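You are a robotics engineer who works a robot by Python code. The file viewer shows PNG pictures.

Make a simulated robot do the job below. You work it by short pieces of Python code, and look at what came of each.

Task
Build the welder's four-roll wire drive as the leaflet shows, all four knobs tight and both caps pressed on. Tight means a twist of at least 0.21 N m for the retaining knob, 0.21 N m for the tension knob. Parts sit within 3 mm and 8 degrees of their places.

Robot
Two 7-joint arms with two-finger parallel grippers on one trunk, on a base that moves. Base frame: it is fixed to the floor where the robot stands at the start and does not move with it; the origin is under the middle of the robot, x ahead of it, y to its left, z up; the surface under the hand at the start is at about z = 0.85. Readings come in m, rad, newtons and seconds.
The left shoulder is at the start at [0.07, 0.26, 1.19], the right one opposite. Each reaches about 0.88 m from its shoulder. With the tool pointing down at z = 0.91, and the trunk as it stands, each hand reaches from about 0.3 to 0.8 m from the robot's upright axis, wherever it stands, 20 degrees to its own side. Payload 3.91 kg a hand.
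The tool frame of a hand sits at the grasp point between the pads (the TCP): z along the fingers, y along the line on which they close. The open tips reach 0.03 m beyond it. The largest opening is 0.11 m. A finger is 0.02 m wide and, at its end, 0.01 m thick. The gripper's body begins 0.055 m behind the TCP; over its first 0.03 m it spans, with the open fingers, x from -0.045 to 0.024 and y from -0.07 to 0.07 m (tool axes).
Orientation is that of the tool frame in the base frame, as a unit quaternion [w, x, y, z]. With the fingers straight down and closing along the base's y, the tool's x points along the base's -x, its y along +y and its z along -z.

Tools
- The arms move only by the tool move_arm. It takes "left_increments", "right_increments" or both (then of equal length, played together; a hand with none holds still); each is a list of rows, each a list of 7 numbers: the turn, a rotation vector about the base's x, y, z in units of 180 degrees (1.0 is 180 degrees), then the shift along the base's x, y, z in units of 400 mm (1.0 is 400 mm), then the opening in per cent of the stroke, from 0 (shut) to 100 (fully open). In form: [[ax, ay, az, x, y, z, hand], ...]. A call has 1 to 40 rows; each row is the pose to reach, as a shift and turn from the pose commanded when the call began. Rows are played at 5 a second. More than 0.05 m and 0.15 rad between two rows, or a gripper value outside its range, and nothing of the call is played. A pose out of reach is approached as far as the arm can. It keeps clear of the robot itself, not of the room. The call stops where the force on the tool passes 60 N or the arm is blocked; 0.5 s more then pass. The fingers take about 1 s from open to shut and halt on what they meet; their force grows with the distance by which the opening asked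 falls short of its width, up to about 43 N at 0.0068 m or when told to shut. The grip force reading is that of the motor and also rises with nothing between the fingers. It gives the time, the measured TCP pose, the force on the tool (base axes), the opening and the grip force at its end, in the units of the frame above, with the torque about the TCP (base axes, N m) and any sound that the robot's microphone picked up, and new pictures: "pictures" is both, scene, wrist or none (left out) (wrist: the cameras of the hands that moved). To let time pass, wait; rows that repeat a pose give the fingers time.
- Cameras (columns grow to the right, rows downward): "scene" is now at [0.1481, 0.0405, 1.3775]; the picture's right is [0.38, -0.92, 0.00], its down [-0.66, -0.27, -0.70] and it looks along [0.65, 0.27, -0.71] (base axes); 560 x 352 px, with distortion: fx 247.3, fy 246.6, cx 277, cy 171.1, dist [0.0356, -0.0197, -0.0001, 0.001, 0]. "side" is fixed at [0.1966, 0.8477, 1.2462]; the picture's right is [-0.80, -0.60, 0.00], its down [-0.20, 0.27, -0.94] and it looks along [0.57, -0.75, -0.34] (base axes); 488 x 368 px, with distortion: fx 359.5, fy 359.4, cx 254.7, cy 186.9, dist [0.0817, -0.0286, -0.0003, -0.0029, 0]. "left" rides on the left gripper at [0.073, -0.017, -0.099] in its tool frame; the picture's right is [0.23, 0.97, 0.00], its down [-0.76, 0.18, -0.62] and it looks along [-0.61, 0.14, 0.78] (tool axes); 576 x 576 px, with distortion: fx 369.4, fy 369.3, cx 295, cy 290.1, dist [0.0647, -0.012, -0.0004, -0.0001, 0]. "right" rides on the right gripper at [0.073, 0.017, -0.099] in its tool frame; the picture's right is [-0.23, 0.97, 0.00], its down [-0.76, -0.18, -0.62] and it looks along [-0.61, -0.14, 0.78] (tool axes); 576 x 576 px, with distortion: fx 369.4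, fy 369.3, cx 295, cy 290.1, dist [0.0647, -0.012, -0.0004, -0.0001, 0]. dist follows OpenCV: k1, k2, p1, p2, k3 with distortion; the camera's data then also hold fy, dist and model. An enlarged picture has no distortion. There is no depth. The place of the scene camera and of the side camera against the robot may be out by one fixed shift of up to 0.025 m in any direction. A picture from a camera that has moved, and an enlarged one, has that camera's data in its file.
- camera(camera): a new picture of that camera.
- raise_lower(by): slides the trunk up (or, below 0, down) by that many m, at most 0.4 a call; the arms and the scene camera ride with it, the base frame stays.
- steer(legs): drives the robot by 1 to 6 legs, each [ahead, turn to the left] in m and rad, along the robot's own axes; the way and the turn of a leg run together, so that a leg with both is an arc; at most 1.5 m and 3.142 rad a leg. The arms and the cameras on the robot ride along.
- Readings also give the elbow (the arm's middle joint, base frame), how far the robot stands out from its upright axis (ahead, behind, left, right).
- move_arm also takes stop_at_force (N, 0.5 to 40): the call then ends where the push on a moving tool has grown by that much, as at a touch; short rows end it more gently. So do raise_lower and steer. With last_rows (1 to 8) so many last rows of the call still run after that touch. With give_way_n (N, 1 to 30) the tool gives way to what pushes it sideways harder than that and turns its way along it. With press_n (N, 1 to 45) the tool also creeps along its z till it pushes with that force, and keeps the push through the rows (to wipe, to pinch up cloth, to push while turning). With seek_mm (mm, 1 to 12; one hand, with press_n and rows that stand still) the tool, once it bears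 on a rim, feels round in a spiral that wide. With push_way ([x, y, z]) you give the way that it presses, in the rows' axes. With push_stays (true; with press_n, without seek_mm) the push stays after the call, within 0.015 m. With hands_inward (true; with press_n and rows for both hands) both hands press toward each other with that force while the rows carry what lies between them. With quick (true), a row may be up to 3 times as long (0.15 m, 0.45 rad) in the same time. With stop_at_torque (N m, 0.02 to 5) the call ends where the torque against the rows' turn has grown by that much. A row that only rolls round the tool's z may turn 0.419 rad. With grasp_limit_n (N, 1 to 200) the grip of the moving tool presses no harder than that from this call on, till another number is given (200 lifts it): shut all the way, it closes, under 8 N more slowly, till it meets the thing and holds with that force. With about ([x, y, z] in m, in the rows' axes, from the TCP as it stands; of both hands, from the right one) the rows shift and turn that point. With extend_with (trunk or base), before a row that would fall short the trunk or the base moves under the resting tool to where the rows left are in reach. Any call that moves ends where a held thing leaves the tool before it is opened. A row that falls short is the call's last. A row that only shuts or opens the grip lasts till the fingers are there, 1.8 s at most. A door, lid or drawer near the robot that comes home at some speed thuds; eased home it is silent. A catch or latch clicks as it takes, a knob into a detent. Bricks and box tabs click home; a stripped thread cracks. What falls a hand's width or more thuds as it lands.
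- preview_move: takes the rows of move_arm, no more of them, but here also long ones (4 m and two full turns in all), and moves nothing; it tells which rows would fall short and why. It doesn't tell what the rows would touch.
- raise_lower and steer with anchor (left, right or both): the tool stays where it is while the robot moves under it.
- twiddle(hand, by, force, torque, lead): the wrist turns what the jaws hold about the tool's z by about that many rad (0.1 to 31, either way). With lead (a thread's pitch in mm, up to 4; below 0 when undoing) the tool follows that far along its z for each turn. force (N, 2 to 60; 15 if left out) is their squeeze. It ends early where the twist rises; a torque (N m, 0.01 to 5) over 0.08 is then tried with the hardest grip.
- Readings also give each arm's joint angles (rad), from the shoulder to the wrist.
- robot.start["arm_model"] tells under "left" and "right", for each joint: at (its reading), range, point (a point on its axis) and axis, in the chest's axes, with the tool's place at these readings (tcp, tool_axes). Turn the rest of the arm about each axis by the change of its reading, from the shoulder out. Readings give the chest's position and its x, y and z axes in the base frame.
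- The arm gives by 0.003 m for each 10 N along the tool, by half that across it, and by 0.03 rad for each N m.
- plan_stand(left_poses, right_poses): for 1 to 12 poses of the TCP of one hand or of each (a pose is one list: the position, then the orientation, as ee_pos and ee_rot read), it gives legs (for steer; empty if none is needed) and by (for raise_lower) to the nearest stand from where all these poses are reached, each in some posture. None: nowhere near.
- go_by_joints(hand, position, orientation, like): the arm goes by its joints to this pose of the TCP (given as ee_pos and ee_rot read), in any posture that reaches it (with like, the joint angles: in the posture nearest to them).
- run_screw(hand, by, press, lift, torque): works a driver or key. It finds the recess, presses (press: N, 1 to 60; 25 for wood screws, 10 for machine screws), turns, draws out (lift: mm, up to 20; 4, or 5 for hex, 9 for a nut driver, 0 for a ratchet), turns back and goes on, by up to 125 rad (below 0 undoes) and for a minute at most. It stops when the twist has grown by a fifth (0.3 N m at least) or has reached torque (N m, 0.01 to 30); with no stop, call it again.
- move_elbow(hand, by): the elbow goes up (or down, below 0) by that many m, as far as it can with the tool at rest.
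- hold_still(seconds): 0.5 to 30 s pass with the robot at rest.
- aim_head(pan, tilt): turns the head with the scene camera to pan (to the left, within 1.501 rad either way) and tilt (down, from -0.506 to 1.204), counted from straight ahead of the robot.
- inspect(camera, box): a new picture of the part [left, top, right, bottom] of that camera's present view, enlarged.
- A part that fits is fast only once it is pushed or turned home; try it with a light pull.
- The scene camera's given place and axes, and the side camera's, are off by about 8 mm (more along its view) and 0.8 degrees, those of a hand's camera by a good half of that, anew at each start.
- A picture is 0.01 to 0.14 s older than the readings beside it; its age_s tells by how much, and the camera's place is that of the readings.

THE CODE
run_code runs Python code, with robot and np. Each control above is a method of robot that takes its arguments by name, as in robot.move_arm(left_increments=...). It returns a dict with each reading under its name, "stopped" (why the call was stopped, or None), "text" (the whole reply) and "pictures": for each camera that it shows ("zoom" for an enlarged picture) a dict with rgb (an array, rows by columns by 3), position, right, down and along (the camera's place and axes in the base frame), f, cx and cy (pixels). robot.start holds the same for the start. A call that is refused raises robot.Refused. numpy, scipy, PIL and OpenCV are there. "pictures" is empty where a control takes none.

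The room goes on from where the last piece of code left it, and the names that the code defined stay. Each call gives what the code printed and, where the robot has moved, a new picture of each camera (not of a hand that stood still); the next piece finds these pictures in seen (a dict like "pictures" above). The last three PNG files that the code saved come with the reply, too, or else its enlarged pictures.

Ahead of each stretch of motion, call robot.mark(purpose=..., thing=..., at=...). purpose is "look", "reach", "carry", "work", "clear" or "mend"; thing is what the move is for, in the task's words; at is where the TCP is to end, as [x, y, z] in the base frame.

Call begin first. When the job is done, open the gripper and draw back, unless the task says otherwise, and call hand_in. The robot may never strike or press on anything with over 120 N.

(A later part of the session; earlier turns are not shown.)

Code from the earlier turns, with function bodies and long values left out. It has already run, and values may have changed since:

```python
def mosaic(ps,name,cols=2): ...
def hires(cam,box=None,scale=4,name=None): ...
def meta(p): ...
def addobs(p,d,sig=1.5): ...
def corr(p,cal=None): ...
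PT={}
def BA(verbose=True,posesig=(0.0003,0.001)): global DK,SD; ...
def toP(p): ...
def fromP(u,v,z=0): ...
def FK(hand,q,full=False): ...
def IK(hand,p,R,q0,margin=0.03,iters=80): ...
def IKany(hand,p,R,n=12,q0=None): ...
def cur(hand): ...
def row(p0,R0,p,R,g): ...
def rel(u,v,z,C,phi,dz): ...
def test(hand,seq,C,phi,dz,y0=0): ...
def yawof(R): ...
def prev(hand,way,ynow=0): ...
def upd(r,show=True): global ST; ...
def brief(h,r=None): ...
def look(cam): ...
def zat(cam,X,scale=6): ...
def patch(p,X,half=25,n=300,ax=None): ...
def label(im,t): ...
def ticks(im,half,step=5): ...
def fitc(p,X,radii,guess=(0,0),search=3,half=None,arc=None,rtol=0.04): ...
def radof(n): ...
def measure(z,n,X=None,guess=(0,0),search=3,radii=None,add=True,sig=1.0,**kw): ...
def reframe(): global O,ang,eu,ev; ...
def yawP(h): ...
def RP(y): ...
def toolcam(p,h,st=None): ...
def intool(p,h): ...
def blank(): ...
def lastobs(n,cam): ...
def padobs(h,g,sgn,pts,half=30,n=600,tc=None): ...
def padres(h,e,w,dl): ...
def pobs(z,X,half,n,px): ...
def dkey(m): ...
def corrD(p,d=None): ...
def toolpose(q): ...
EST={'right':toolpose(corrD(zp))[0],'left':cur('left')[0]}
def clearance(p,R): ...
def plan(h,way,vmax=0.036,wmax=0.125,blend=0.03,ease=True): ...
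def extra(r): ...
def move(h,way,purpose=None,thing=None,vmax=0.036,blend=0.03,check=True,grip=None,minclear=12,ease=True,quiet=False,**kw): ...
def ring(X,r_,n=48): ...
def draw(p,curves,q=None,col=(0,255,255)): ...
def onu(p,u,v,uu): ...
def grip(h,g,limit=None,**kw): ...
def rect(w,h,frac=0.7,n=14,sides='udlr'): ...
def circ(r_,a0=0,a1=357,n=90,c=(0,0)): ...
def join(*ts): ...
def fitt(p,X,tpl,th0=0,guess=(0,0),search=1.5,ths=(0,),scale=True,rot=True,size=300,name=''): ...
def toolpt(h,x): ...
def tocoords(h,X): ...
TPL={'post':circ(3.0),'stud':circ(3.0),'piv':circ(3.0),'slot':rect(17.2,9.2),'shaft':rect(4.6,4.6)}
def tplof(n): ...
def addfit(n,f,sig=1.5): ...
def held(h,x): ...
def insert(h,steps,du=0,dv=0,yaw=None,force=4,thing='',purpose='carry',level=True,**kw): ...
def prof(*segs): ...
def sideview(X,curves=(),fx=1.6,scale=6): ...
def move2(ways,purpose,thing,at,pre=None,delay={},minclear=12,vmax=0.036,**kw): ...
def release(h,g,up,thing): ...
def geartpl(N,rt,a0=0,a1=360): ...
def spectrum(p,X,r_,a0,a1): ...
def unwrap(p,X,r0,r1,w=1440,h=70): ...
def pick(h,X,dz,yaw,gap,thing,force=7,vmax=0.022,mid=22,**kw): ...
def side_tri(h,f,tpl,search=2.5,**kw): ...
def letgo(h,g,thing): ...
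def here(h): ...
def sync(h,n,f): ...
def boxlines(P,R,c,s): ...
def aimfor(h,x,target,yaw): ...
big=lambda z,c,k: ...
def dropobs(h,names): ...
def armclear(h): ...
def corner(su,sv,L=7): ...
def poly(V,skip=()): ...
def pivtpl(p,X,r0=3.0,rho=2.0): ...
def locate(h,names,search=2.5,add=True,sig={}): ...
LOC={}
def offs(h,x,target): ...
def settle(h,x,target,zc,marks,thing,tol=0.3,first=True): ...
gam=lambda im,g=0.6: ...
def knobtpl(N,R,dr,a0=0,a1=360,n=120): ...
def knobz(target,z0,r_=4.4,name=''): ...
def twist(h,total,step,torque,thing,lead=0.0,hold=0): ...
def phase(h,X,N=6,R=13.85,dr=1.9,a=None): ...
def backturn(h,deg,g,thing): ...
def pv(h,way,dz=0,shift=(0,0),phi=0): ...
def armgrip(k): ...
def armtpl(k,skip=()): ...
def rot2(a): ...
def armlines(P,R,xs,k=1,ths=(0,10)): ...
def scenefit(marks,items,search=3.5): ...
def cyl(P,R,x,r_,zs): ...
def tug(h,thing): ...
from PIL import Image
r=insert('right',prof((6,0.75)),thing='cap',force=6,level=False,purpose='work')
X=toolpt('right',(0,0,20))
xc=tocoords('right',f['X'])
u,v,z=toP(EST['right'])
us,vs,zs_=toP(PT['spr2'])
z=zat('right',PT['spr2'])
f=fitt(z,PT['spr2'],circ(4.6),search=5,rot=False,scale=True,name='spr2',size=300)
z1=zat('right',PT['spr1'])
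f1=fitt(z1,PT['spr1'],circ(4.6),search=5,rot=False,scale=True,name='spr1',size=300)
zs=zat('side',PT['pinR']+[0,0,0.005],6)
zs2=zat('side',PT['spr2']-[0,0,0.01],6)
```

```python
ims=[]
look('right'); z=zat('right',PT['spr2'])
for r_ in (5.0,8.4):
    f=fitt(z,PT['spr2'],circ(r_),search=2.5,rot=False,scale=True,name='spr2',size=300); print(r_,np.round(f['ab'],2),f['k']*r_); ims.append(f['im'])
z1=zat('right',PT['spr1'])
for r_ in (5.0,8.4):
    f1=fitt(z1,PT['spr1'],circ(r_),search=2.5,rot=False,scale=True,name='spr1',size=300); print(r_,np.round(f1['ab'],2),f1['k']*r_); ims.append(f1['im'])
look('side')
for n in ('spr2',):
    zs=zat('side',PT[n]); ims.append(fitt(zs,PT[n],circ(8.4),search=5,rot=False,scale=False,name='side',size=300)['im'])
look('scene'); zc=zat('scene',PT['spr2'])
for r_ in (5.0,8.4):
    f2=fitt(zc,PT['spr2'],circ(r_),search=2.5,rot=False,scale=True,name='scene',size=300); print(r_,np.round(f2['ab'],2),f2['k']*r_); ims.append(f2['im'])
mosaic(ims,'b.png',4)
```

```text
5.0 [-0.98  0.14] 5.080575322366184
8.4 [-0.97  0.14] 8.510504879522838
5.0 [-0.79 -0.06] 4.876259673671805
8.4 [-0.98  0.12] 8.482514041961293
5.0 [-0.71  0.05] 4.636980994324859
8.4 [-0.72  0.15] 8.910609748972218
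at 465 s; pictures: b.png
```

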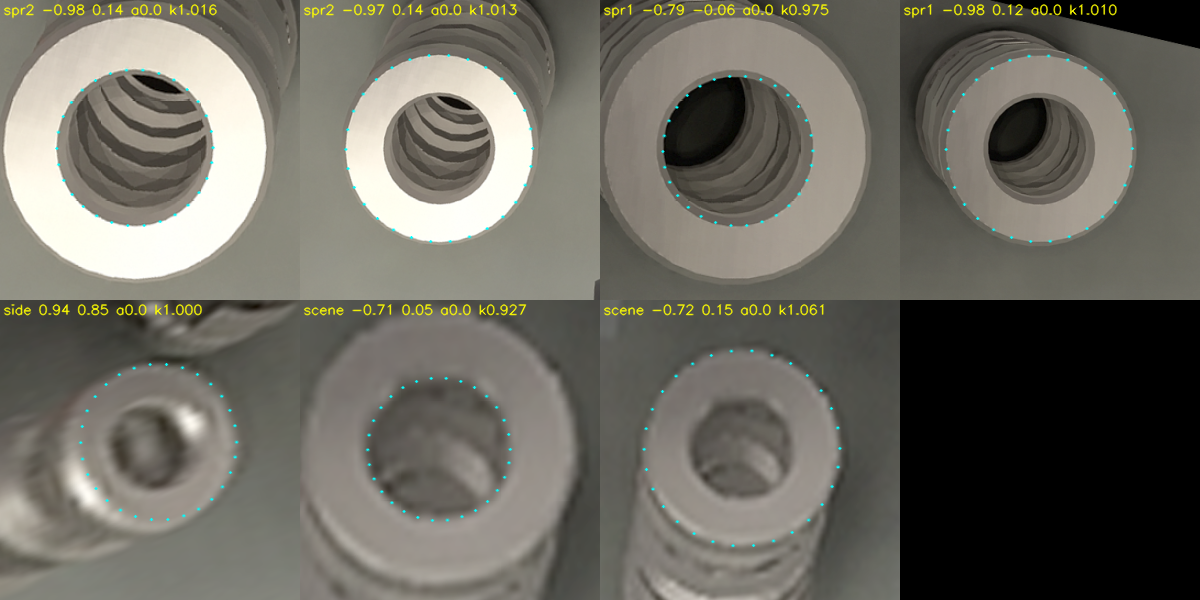

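```python
TPL['spr']=join(circ(5.08),circ(8.5))
look('right'); z=zat('right',PT['spr2']); f=fitt(z,PT['spr2'],TPL['spr'],search=2.5,rot=False,scale=False,name='spr2'); sync('right','spr2',f)
g=pick('right',PT['spr2'],18,-180,28,'spring',force=6)
look('right'); X=toolpt('right',(0,0,18)); z=zat('right',X); f=fitt(z,X,TPL['spr'],search=3,rot=False,name='spr',size=400); xs=tocoords('right',f['X']); print('spring in tool',xs.round(2),f['k'])
look('side'); zs2=zat('side',PT['spr2']-[0,0,0.01],6)
mosaic([z['rgb'],f['im'],zs2['rgb']],'c.png',3)
```

```text
sync [ 63.95 267.76  30.27]
right gap 0.0173 grip 5.3 F [0.0, 0.1, 0.8] stop None
spring in tool [-1.51  0.02 18.  ] 1.0035590264595406
at 468 s; pictures: scene, right, side, c.png
```

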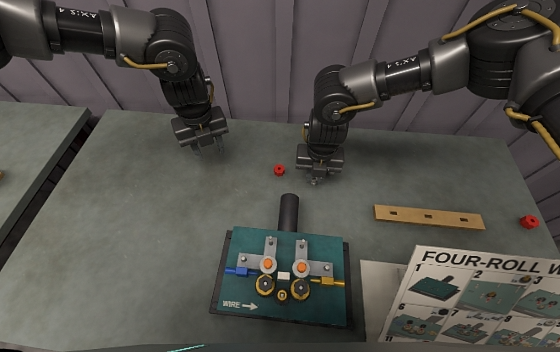

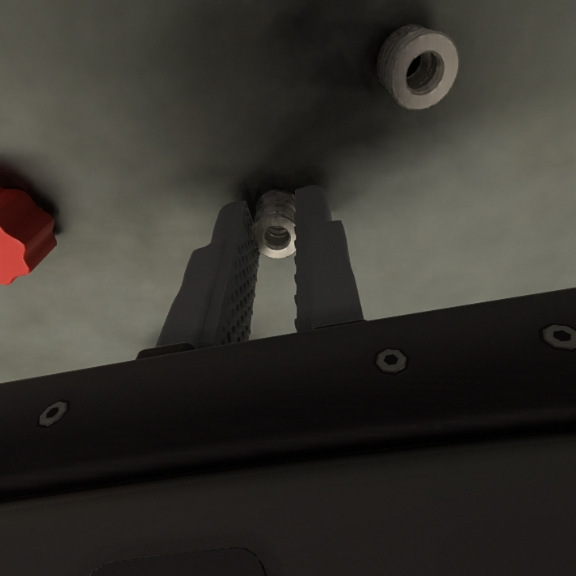

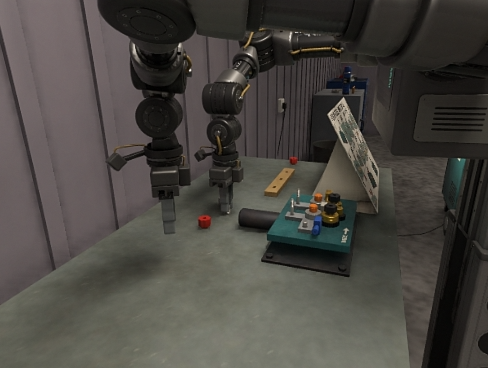

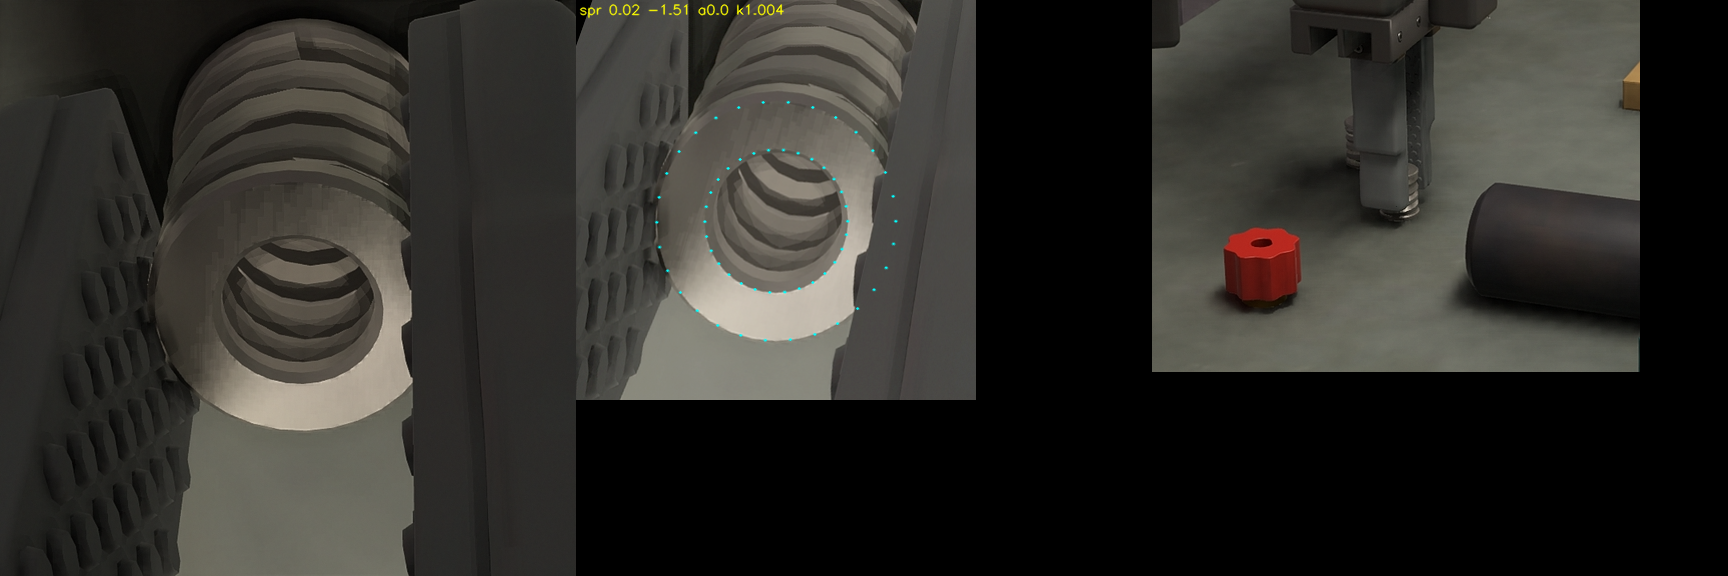

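```python
PT['capR']=fromP(34.3,19.0,39.6)
out,ims0=scenefit(['cBL','cBR','kL','kR'],{'capL':(PT['capL'],circ(7.0)),'capR':(PT['capR'],circ(7.0))})
PT['capR']=out['capR']
for n in ('capL','capR'): knobz(PT[n],39.6,7.0)
u,v,z=toP(EST['right'])
move('right',[(u,v,30,-180,None),(10,170,100,-180,None),(-34,68.4,104,-180,None),(-34,68.4,94,-180,None)],'carry','spring')
ims=locate('right',['studR','pivL','cBL','capR'],add=False)
X=toolpt('right',(-1.3,0,17.6)); z=zat('right',X); f=fitt(z,X,TPL['spr'],search=3,rot=False,name='spr',size=220); xs=tocoords('right',f['X']); print('spring in tool',xs.round(2),f['k'])
look('side'); zs2=zat('side',PT['studL']+[0,0,0.005],6)
mosaic(ims+[f['im']],'a.png',5); Image.fromarray(zs2['rgb']).save('b.png')
```

```text
scene offset [-0.7   0.19  0.  ] spread [0.02 0.12 0.  ]
capL [-33.68  18.41  39.6 ]
capR [34.08 18.23 39.6 ]
knob top [-33.71  18.4   40.18]
knob top [34.   18.85 39.8 ]
right P [-34.84  69.86  92.92] yawP -179.99 tilt [ 0.15 -0.21] F [-0.4, -0.4, 0.4] T [-0.03, 0.03, 0.01] gap 0.0173 grip 5.6 
   q [1.754, -0.206, -1.834, 2.129, -1.225, -0.009, 0.853] elb [132. 211. 441.] chest [0.3131, 0.0647, 1.2861] stop None t 471.1
   est [-34.   68.4  94. ] rows 11 clear [125. 138.]
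right tool [-35.29  69.45  94.08] was [-34.   68.4  94. ] yaw -180.00 tilt [0.36 0.07] d [-0.8  0.1 -0.3 -0.6  1.1 -1.4] res px {'studR': [3.0, 0.0], 'pivL': [0.0, -16.0], 'cBL': [-0.0, 0.0], 'capR': [-4.0, 1.0]}
spring in tool [-1.29  0.09 17.6 ] 0.9979282946710424
at 471 s; pictures: scene, right, side, a.png, b.png
```

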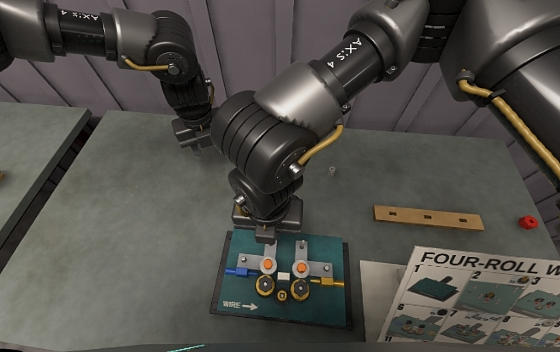

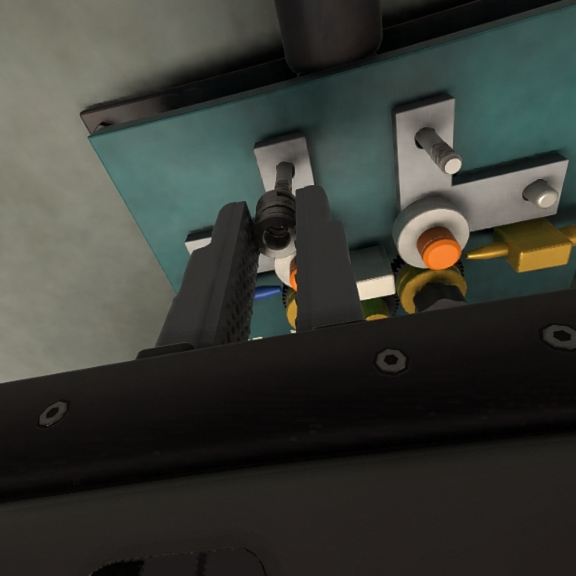

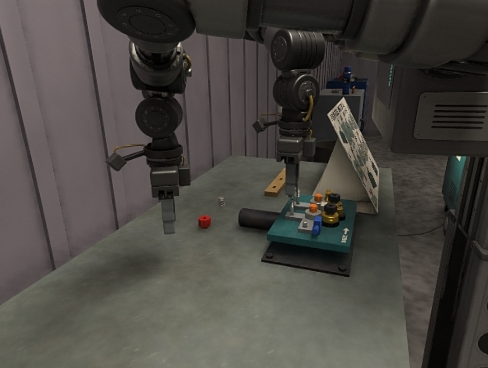

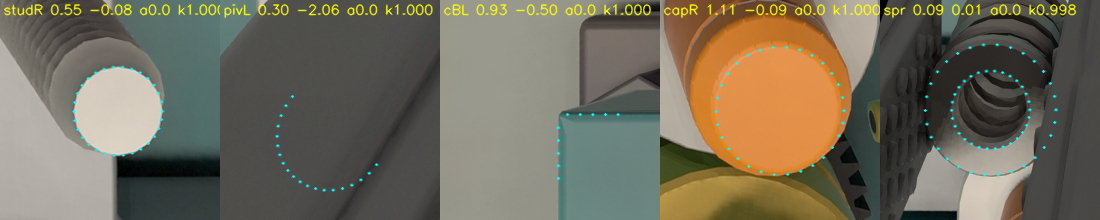

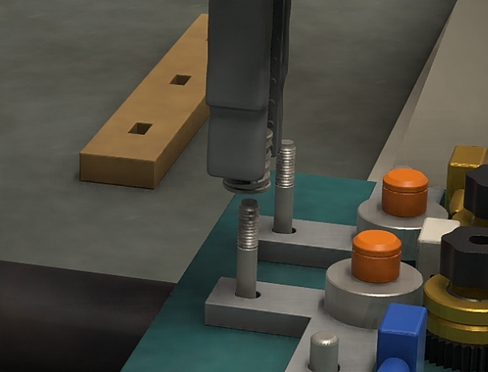

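```python
mk=['studR','pivR','cBL','capR']
ims=locate('right',mk,add=False)
xb=(-1.3,0.07,39.8)
d,up=settle('right',xb,PT['studL'],47.9,mk,'spring')
mosaic(ims,'a.png',5)
if np.hypot(*d[:2])<0.8:
    r=insert('right',prof((0.5,0.5),(up+4,1.1),(up+34,3.0),(up+39.5,1.1)),du=d[0],dv=d[1],thing='spring',force=3,level=False)
    look('right'); X=toolpt('right',(-1.3,0,17.6)); z=zat('right',X); f=fitt(z,X,TPL['spr'],search=3,rot=False,name='spr',size=300); xs=tocoords('right',f['X']); print('spring in tool',xs.round(2),f['k'])
    look('side'); zs2=zat('side',PT['studL']-[0,0,0.015],6); mosaic([f['im'],zs2['rgb']],'b.png')
```

```text
right tool [-35.28  69.45  94.12] was [-35.29  69.45  94.08] yaw -180.02 tilt [0.34 0.09] d [-0.7  0.1 -0.3 -0.1  1.4 -1.4] res px {'studR': [3.0, -0.0], 'pivR': [-1.0, 4.0], 'cBL': [-0.0, -0.0], 'capR': [-4.0, -0.0]}
off [ 1.25 -1.27] above rim 6.4
right tool [-33.85  68.6   88.6 ] was [-34.03  68.18  88.91] yaw -179.97 tilt [0.38 0.03] d [-0.5 -0.3  1.   0.2  1.2 -0.7] res px {'studR': [3.0, -1.0], 'pivR': [-3.0, 4.0], 'cBL': [0.0, 0.0], 'capR': [-3.0, 0.0]}
off [-0.22 -0.45] above rim 0.9
right tool [-33.64  68.43  88.14] was [-34.07  68.15  88.21] yaw -180.05 tilt [0.37 0.11] d [-0.6 -0.1 -1.1  0.4  1.6  0.4] res px {'studR': [2.0, -2.0], 'pivR': [-13.0, 13.0], 'cBL': [-1.0, 1.0], 'capR': [-1.0, -0.0]}
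final off [-0.37 -0.27] above rim 0.4
right P [-35.92  67.59  48.52] yawP -179.99 tilt [ 0.15 -0.21] F [0.6, -0.5, -0.1] T [0.0, 0.01, -0.02] gap 0.0173 grip 5.5 
   q [1.656, -0.225, -1.922, 2.075, -1.208, -0.106, 0.808] elb [126. 213. 403.] chest [0.3129, 0.0645, 1.2859] stop stopped in row 20 (right hand): the force on the tool changed by as much as was asked; the commanded pose now lies on the row's line, as far along as the tool got t 477.2
   est [-34.02  68.16  48.52]
   >> ["stopped in row 20 (right hand): the force on the tool changed by as much as was asked; the commanded pose now lies on the row's line, as far along as the tool got"]
spring in tool [-1.29  0.08 17.6 ] 0.9986825022667467
at 477 s; pictures: scene, right, side, a.png, b.png
```

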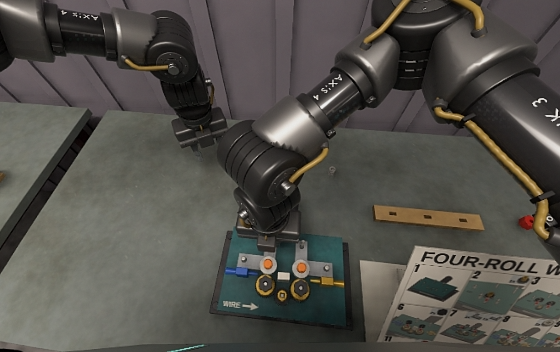

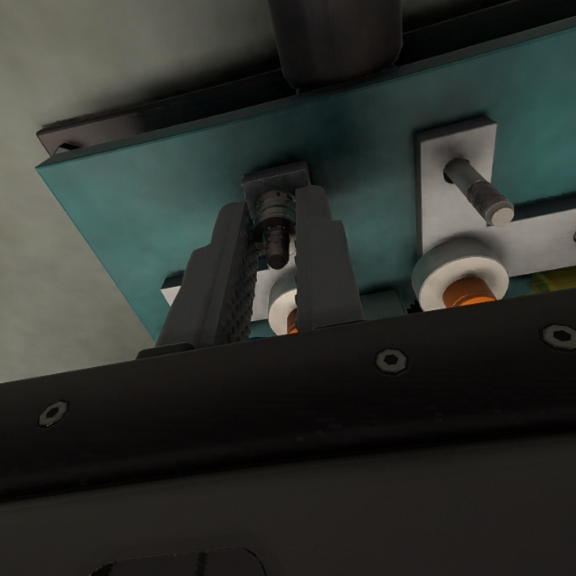

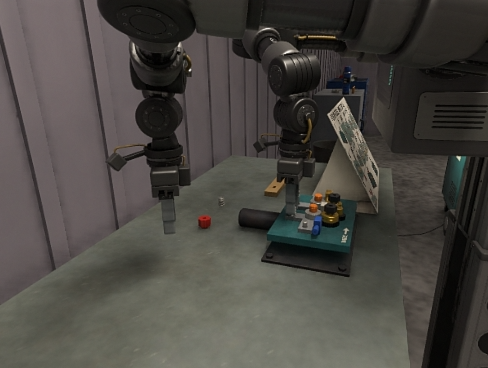

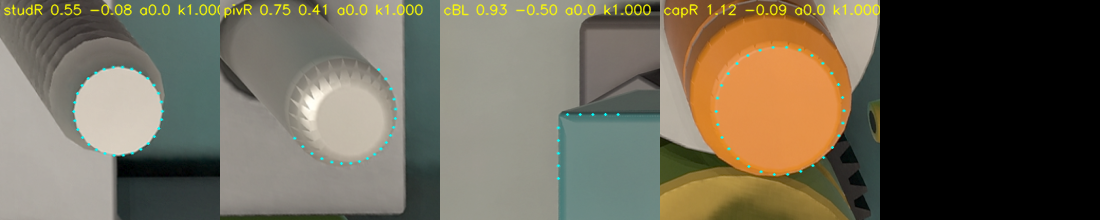

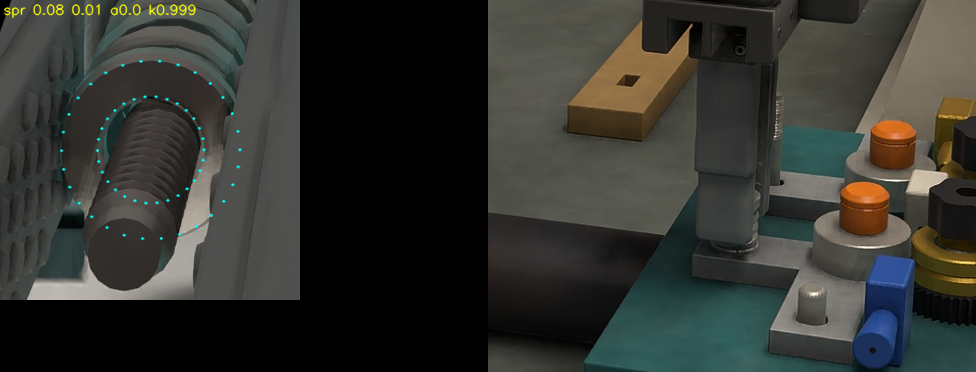

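```python
letgo('right',28,'spring')
u,v,z=toP(EST['right'])
us,vs,zs_=toP(PT['spr1'])
move('right',[(u,v,100,-180,28),(40,185,100,-180,30),(us-8,vs-15,55,-180,30),(us,vs,zs_+62,-180,30)],'reach','spring')
look('right'); z=zat('right',PT['spr1']); f=fitt(z,PT['spr1'],TPL['spr'],search=4,rot=False,scale=True,name='spr1',size=300); print(f['ab'],f['k'])
look('side'); zs=zat('side',PT['studL']-[0,0,0.015],6)
mosaic([f['im'],zs['rgb']],'c.png',2)
```

```text
right open 0.0277 [0.9, -0.4, -0.6] None
right P [112.27 307.55  28.72] yawP -179.99 tilt [0.09 0.13] F [0.3, 0.3, 0.0] T [-0.03, 0.0, 0.01] gap 0.0293 grip 0.0 
   q [1.655, 0.283, -2.051, 1.632, -1.11, 0.054, -0.117] elb [315. 242. 397.] chest [0.3131, 0.0645, 1.2857] stop None t 480.6
   est [113.47 308.31  29.28] rows 12 clear [115.  99.]
(np.float64(-0.7244555779683446), np.float64(1.180220169417246)) 0.99449969727726
at 481 s; pictures: scene, right, side, c.png
```

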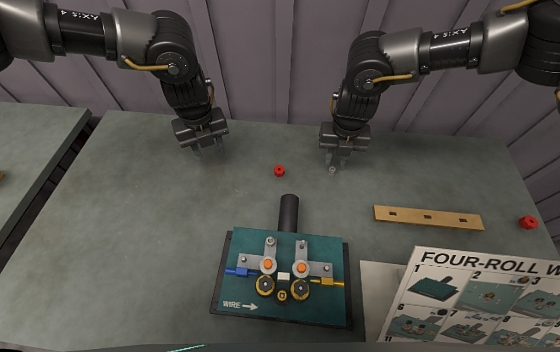

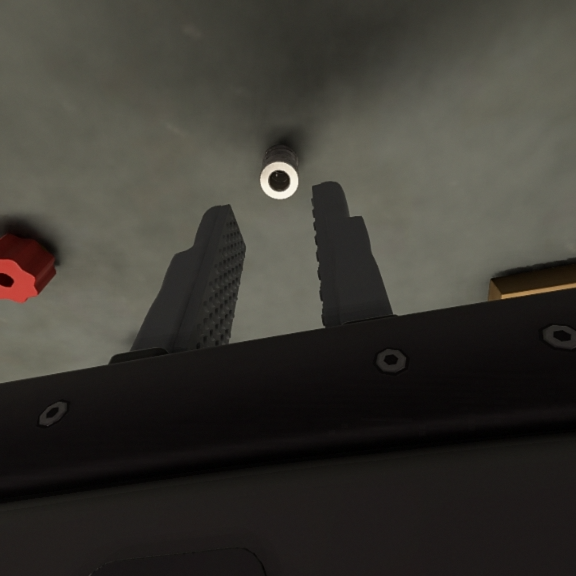

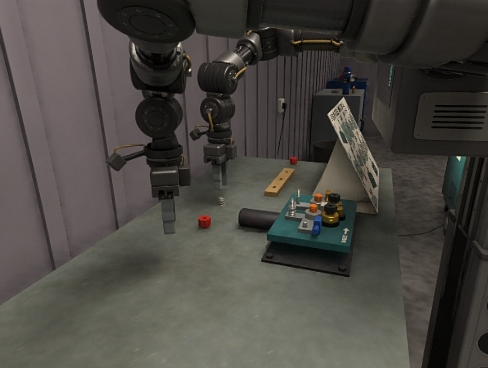

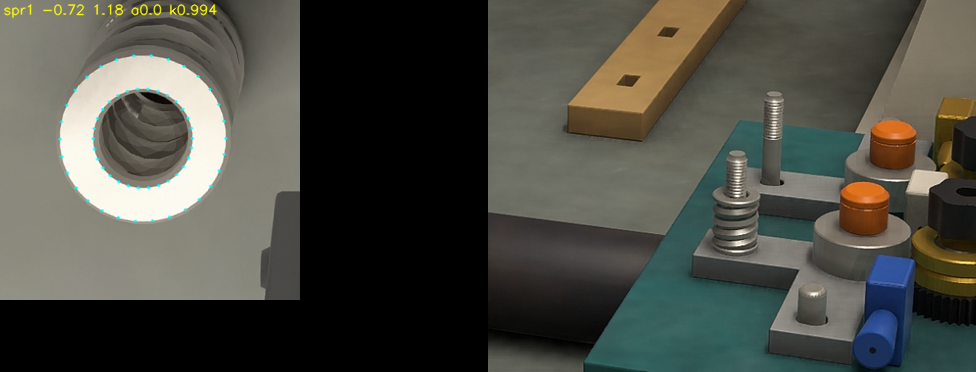

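```python
sync('right','spr1',f)
g=pick('right',PT['spr1'],18,-180,28,'spring',force=6)
look('right'); X=toolpt('right',(0,0,18)); z=zat('right',X); f=fitt(z,X,TPL['spr'],search=3,rot=False,name='spr',size=220); xs=tocoords('right',f['X']); print('spring in tool',xs.round(2),f['k'])
assert 16<g<19 and np.hypot(*xs[:2])<3
u,v,z=toP(EST['right']); vt=67.1-xs[0]
move('right',[(u,v,30,-180,None),(65,180,100,-180,None),(34.1,vt,104,-180,None),(34.1,vt,94,-180,None)],'carry','spring')
mk=['studL','pivR','cBR','capL']
ims=locate('right',mk,add=False)
X=toolpt('right',xs); z=zat('right',X); f2=fitt(z,X,TPL['spr'],search=3,rot=False,name='spr',size=220); xs2=tocoords('right',f2['X']); print('spring in tool',xs2.round(2),f2['k'])
look('side'); zs2=zat('side',PT['studR']+[0,0,0.005],6)
mosaic(ims+[f['im'],f2['im']],'a.png',6); Image.fromarray(zs2['rgb']).save('b.png')
```

```text
sync [113.16 307.2   29.52]
right gap 0.0169 grip 5.5 F [-0.1, 0.1, -0.2] stop None
spring in tool [-0.03  0.06 18.  ] 1.0002836131097252
right P [34.13 68.59 94.52] yawP -179.99 tilt [-0.19 -0.26] F [-0.6, -0.8, -0.4] T [-0.01, 0.02, -0.02] gap 0.0169 grip 5.0 
   q [1.775, -0.082, -1.909, 2.34, -1.18, -0.089, 0.911] elb [176. 227. 451.] chest [0.3146, 0.064, 1.2922] stop None t 486.6
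   est [34.1  67.13 94.  ] rows 12 clear [66. 99.]
right tool [34.88 67.82 94.23] was [34.1  67.13 94.  ] yaw -179.98 tilt [ 0.09 -0.29] d [ 0.4 -0.9  0.3  0.6  0.1  0.1] res px {'studL': [-2.0, -5.0], 'pivR': [-4.0, -4.0], 'cBR': [0.0, 1.0], 'capL': [16.0, 11.0]}
spring in tool [-0.04  0.07 18.  ] 0.9978702289922968
at 487 s; pictures: scene, right, side, a.png, b.png
```

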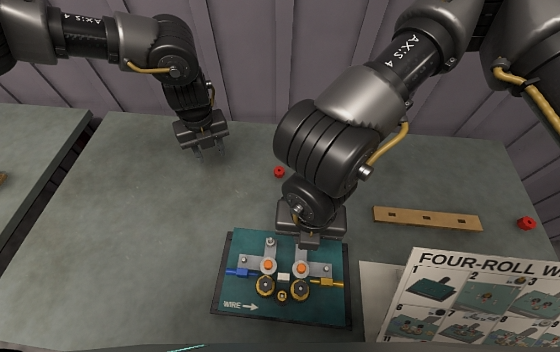

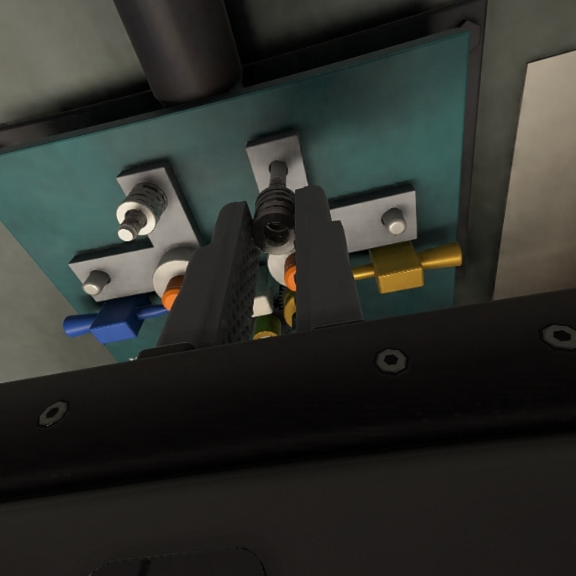

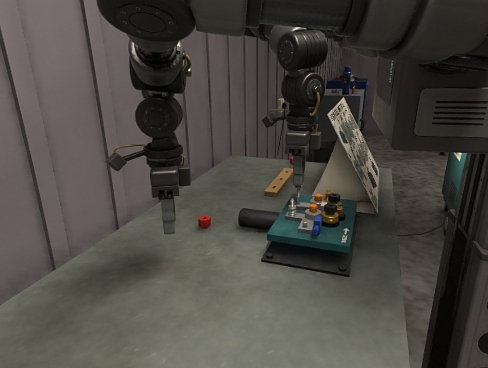

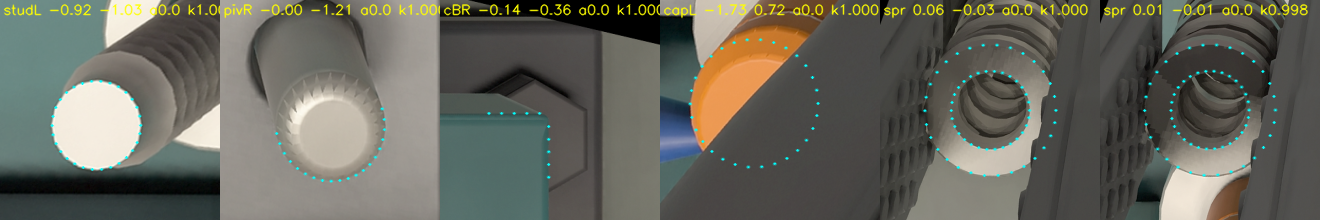

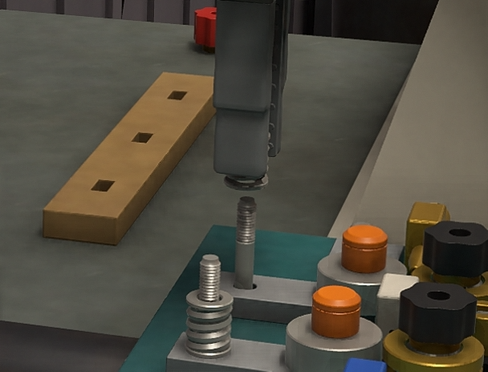

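```python
mk=['studL','pivR','cBR','pivL']
ims=locate('right',mk,add=False)
xb=(-0.03,0.07,40.2)
d,up=settle('right',xb,PT['studR'],47.9,mk,'spring')
mosaic(ims,'a.png',5)
if np.hypot(*d[:2])<0.8:
    r=insert('right',prof((0.5,0.5),(up+4,1.1),(up+34,3.0),(up+39.5,1.1)),du=d[0],dv=d[1],thing='spring',force=3,level=False)
    look('right'); X=toolpt('right',(0,0,18)); z=zat('right',X); f=fitt(z,X,TPL['spr'],search=3,rot=False,name='spr',size=300); xs=tocoords('right',f['X']); print('spring in tool',xs.round(2),f['k'])
    look('side'); zs2=zat('side',PT['studR']-[0,0,0.015],6); mosaic([f['im'],zs2['rgb']],'b.png')
```

```text
right tool [34.7  67.91 93.98] was [34.88 67.82 94.23] yaw -180.06 tilt [ 0.12 -0.37] d [ 0.2 -0.9  0.5 -0.2  0.2 -1.7] res px {'studL': [-1.0, -0.0], 'pivR': [-1.0, -3.0], 'cBR': [1.0, 1.0], 'pivL': [2.0, -1.0]}
off [-0.82 -0.83] above rim 5.9
right tool [33.29 67.35 89.43] was [33.88 67.07 89.3 ] yaw -179.98 tilt [ 0.28 -0.34] d [-0.1  0.9 -1.   0.   0.  -0.7] res px {'studL': [-0.0, -0.0], 'pivR': [-2.0, 1.0], 'cBR': [1.0, 0.0], 'pivL': [1.0, -0.0]}
off [ 0.61 -0.38] above rim 1.3
right tool [33.96 66.49 91.36] was [33.9  66.96 89.03] yaw -180.79 tilt [ 0.05 -1.01] d [ -0.9   0.9  -3.2   0.2   0.8 -17.2] res px {'studL': [-2.0, -1.0], 'pivR': [-21.0, -28.0], 'cBR': [3.0, 2.0], 'pivL': [5.0, 4.0]}
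final off [-0.53  0.64] above rim 3.3
at 488 s; pictures: scene, right, side, a.png
```

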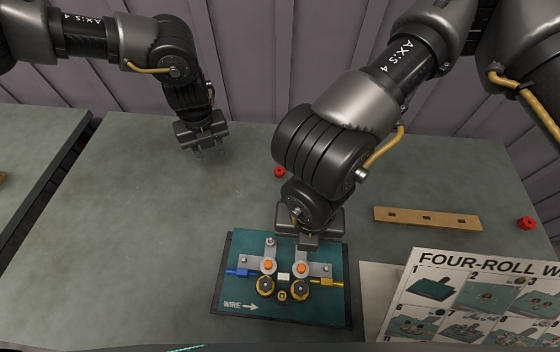

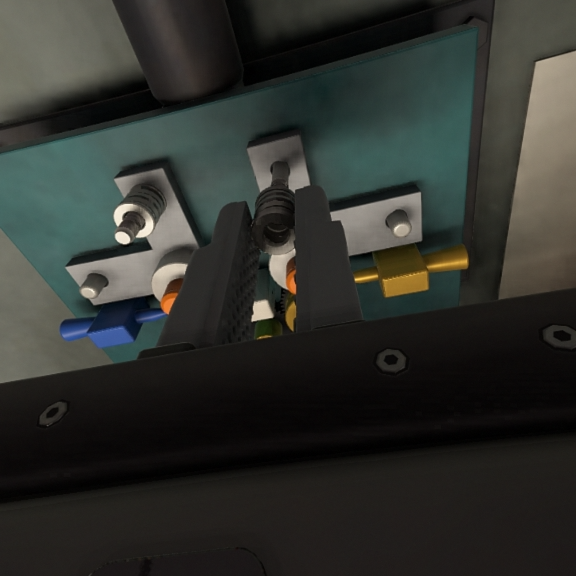

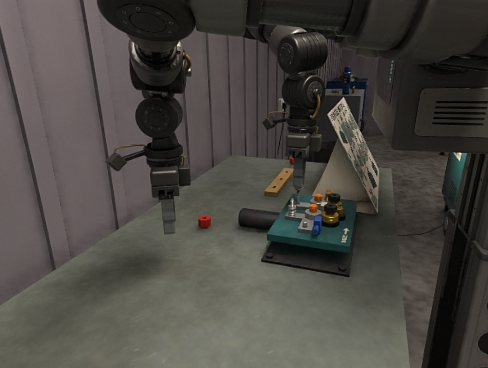

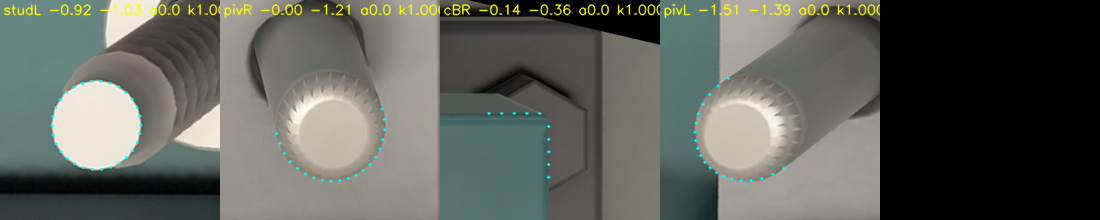

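```python
ims=locate('right',mk,search=4,add=False)
d=offs('right',xb,PT['studR']); up=held('right',xb)[2]-47.9; print(d,up)
mosaic(ims,'a.png',5)
```

```text
right tool [34.51 66.82 92.4 ] was [33.96 66.49 91.36] yaw -180.88 tilt [ 0.03 -1.09] d [ -0.5   1.2  -4.3   0.1   0.6 -19.3] res px {'studL': [-3.0, -1.0], 'pivR': [-31.0, -30.0], 'cBR': [3.0, 2.0], 'pivL': [6.0, 3.0]}
[-1.1337  0.3203 -4.2721] 4.304652888871885
at 488 s; pictures: a.png
```

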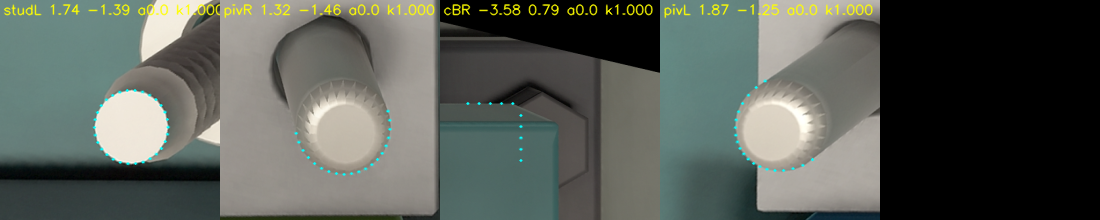

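```python
ims=locate('right',['studL','pivR','pivL'],search=3,add=False)
d=offs('right',xb,PT['studR']); up=held('right',xb)[2]-47.9; print(d,up)
if np.hypot(*d[:2])<1.0 and LOC['right']<5:
    r=insert('right',prof((0.5,0.5),(up+4,1.1),(up+34,3.0),(up+39.5,1.1)),du=d[0],dv=d[1],thing='spring',force=3,level=False)
    look('right'); X=toolpt('right',(0,0,18)); z=zat('right',X); f=fitt(z,X,TPL['spr'],search=3,rot=False,name='spr',size=300); xs=tocoords('right',f['X']); print('spring in tool',xs.round(2),f['k'])
    look('side'); zs2=zat('side',PT['studR']-[0,0,0.015],6); mosaic([f['im'],zs2['rgb']],'b.png')
else: mosaic(ims,'a.png',5)
```

```text
right tool [33.12 66.63 88.8 ] was [34.51 66.82 92.4 ] yaw -179.99 tilt [ 0.2  -0.43] d [-1.7 -0.7 -1.1 -0.1  0.2  0.3] res px {'studL': [-0.0, 0.0], 'pivR': [0.0, -1.0], 'pivL': [0.0, 1.0]}
[ 0.724   0.3898 -0.6726] 0.7051655226730205
right P [34.22 67.29 48.02] yawP -179.88 tilt [-0.19 -0.26] F [0.1, 0.2, -0.3] T [0.01, -0.01, 0.01] gap 0.0166 grip 3.0 
   q [1.662, -0.099, -1.993, 2.276, -1.183, -0.201, 0.859] elb [170. 234. 409.] chest [0.3131, 0.0636, 1.2914] stop stopped in row 20 (right hand): the force on the tool changed by as much as was asked; the commanded pose now lies on the row's line, as far along as the tool got t 492.6
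   est [33.84 67.02 48.02]
   >> ["stopped in row 20 (right hand): the force on the tool changed by as much as was asked; the commanded pose now lies on the row's line, as far along as the tool got"]
spring in tool [ 0.56  0.02 18.  ] 1.003221729410227
at 493 s; pictures: scene, right, side, b.png
```

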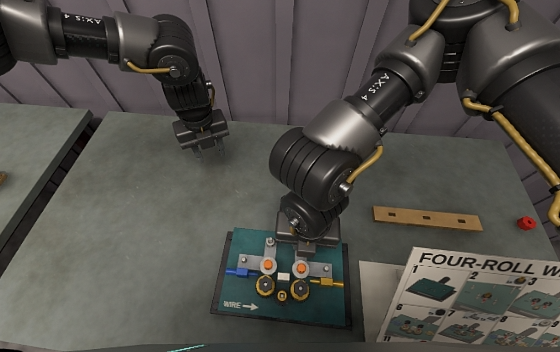

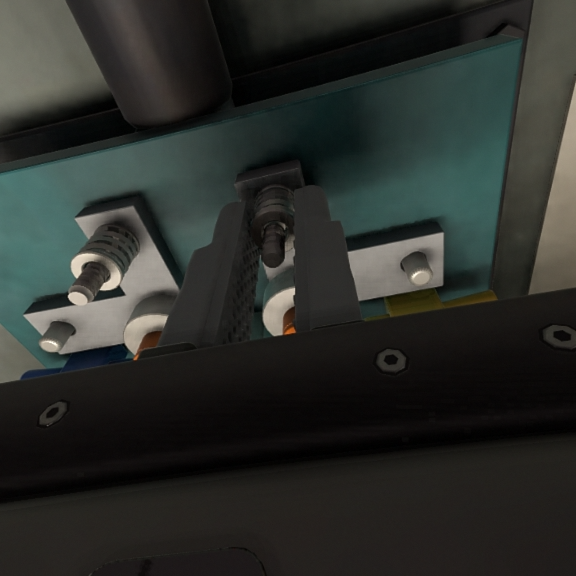

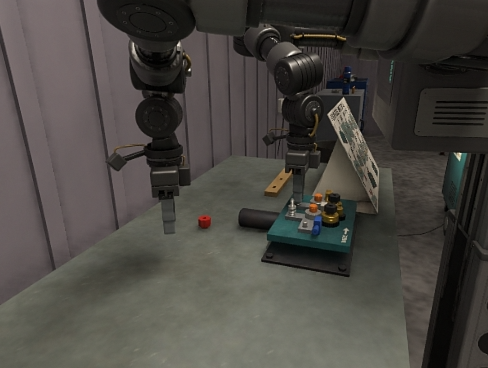

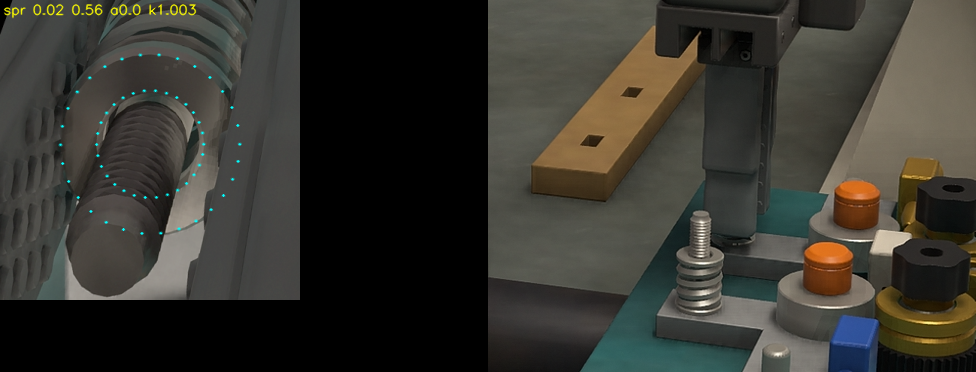

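```python
u2,v2,z2=toP(PT['red2']); u1,v1,z1=toP(PT['red1'])
for y in (-180,-200,-225,-250,-270):
    w=[(34,67,100,-180,28),(200,215,110,-180+(y+180)*0.3,40),(480,235,100,-180+(y+180)*0.8,46),(u2,v2+5,60,y,46),(u2,v2,z2+62,y,46),(u2,v2,z2+17,y,46)]
    rows,_,_,_,cl=plan('right',w); print(y,len(rows),cl.round(0),robot.preview_move(right_increments=rows)['text'][:200])
for y in (-90,-120,-150,-180):
    w=[(u1-30,v1,60,y,46),(u1,v1,z1+62,y,46),(u1,v1,z1+17,y,46),(u1,v1,40,y,46),(-34,67,110,y,46),(-34,67,80,y,46)]
    rows,_,_,_,cl=plan('left',w); print(y,len(rows),cl.round(0),robot.preview_move(left_increments=rows)['text'][:200])
look('scene'); a=zat('scene',PT['red2'],5); b=zat('scene',PT['red1'],5); look('side'); c=zat('side',PT['red1']-[0,0,0.012],6); look('left'); e=zat('left',PT['red1'],5)
mosaic([a['rgb'],b['rgb'],c['rgb'],e['rgb']],'a.png',2)
```

```text
-180 23 [ 47. 173.] every row is in reach
-200 23 [ 45. 166.] every row is in reach
-225 23 [ 43. 169.] every row is in reach
-250 23 [ 42. 180.] every row is in reach
-270 23 [ 41. 185.] every row is in reach
-90 22 [164. 126.] left hand would fall short: row 18, 19, 20, 21, 22 (row 18: the arm would meet the other arm; short by 0.034 m and 0.0 rad; the last pose is in reach with the trunk moved by -0.3 m; with extend_with t
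-120 18 [158. 126.] left hand would fall short: row 13, 14, 15, 16, 17, 18 (row 13: the arm would meet the other arm; short by 0.007 m and 0.0 rad; the last pose is in reach with the trunk moved by -0.3 m; with extend_wi
-150 18 [131. 112.] left hand would fall short: row 13, 14, 15, 16, 17, 18 (row 13: the arm would meet the other arm; short by 0.007 m and 0.0 rad; the last pose is in reach with the trunk moved by -0.35 m; with extend_w
-180 18 [137. 117.] left hand would fall short: row 13, 14, 15, 16, 17, 18 (row 13: the arm would meet the other arm; short by 0.007 m and 0.0 rad; the last pose is in reach with the trunk moved by -0.35 m; with extend_w
at 493 s; pictures: scene, side, a.png
```

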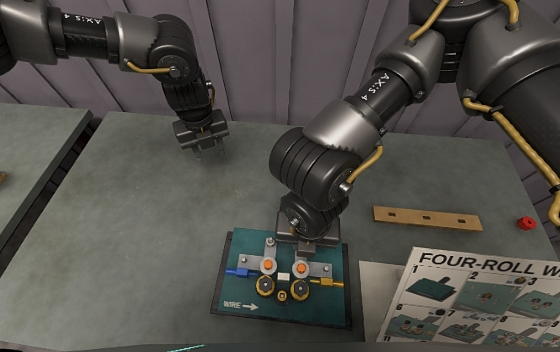

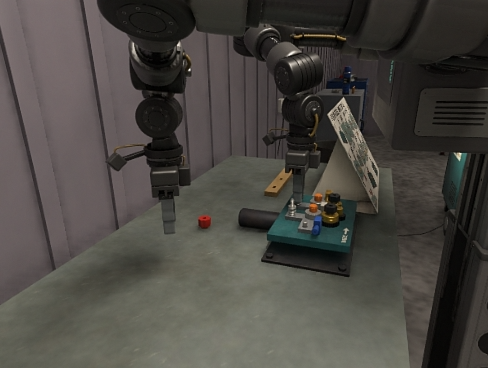

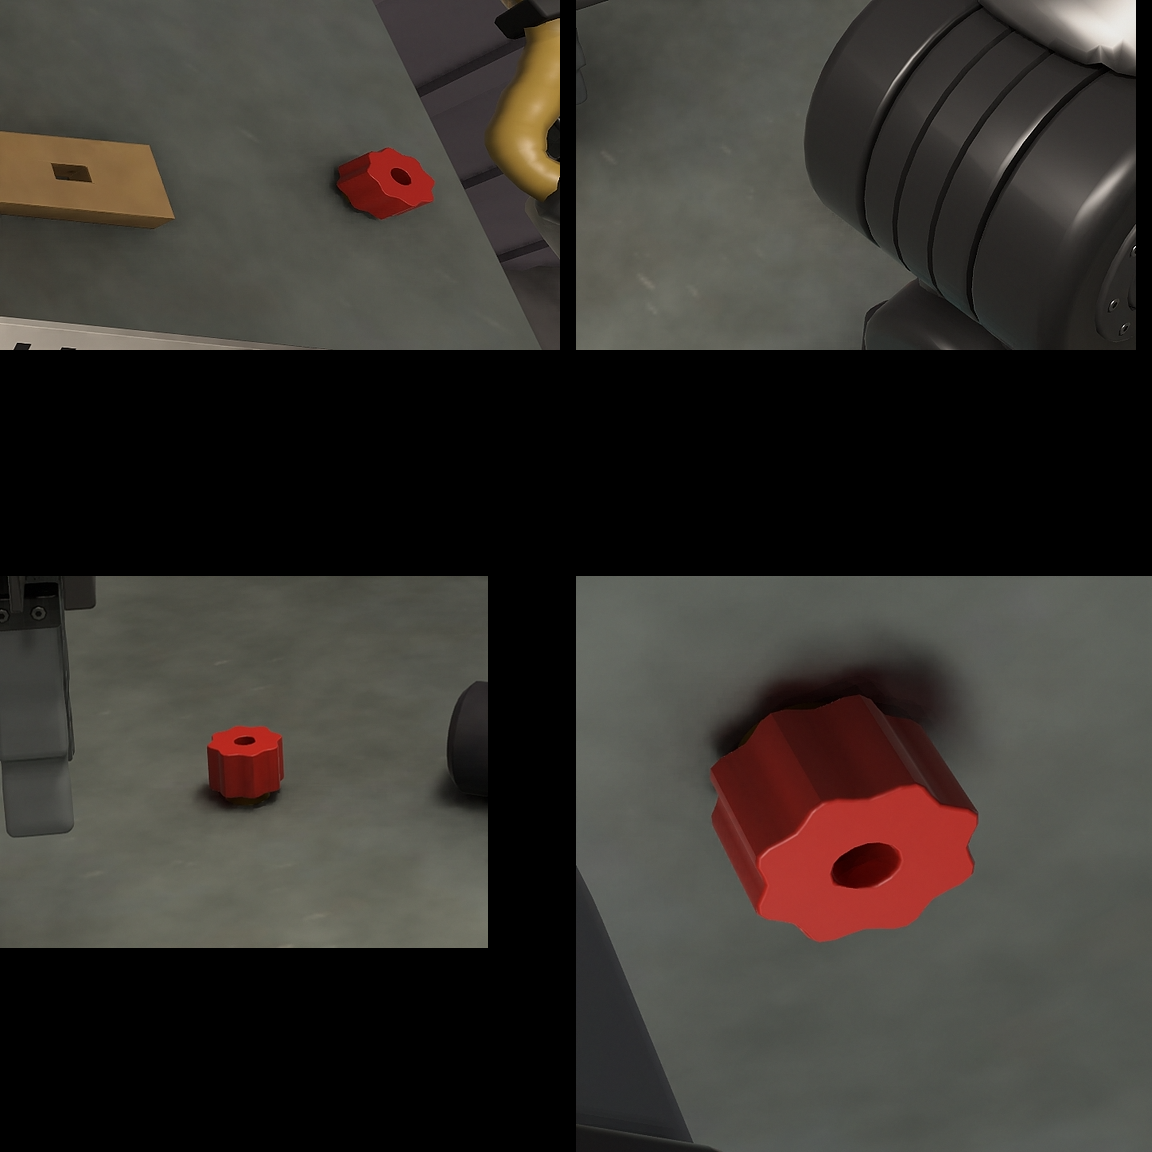

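```python
letgo('right',28,'spring')
u,v,z=toP(EST['right'])
move('right',[(u,v,100,-180,28),(200,225,115,-180,40),(480,240,105,-180,46),(u2,v2+8,70,-180,46),(u2,v2,z2+64,-180,46)],'reach','tension knob')
print('armclear',armclear('right'))
move('left',[(u1-40,v1-2,58,-172,46),(u1,v1,z1+62,-180,46)],'reach','tension knob')
ims=[]; FR={}
for h,n in (('left','red1'),('right','red2')):
    look(h); z=zat(h,PT[n]); f=fitt(z,PT[n],circ(4.5),search=4,rot=False,scale=True,name=n,size=300); print(n,np.round(f['ab'],2),f['k']); ims+= [z['rgb'],f['im']]; FR[n]=f
look('side'); zs=zat('side',PT['studR']-[0,0,0.015],6); ims.append(zs['rgb'])
mosaic(ims,'a.png',4)
```

```text
right open 0.0284 [-0.2, 0.4, 0.2] None
right P [593.51 198.34  36.42] yawP -180.22 tilt [ 0.13 -0.09] F [-0.1, -0.7, -0.5] T [0.02, 0.0, -0.02] gap 0.0455 grip 0.0 
   q [1.862, 1.435, -2.243, 1.682, -1.183, -0.003, -1.22] elb [639. -17. 390.] chest [0.3134, 0.0645, 1.2934] stop None t 498.1
   est [593.36 200.61  35.27] rows 23 clear [ 47. 168.]
armclear [186. 152. 174.]
left P [-36.79 288.19  32.62] yawP -180.10 tilt [-0.11 -0.02] F [0.4, -0.2, 0.8] T [-0.02, 0.01, -0.02] gap 0.0457 grip 0.1 
   q [1.656, -0.08, -2.077, 1.384, -1.079, 0.176, -0.199] elb [-225.  185.  403.] chest [0.3141, 0.0631, 1.2905] stop None t 500.1
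   est [-37.01 289.1   33.26] rows 8 clear [269. 115.]
red1 [0.36 0.92] 1.0104373771920703
red2 [-0.24 -0.05] 1.0077200706405542
at 500 s; pictures: scene, right, left, side
```

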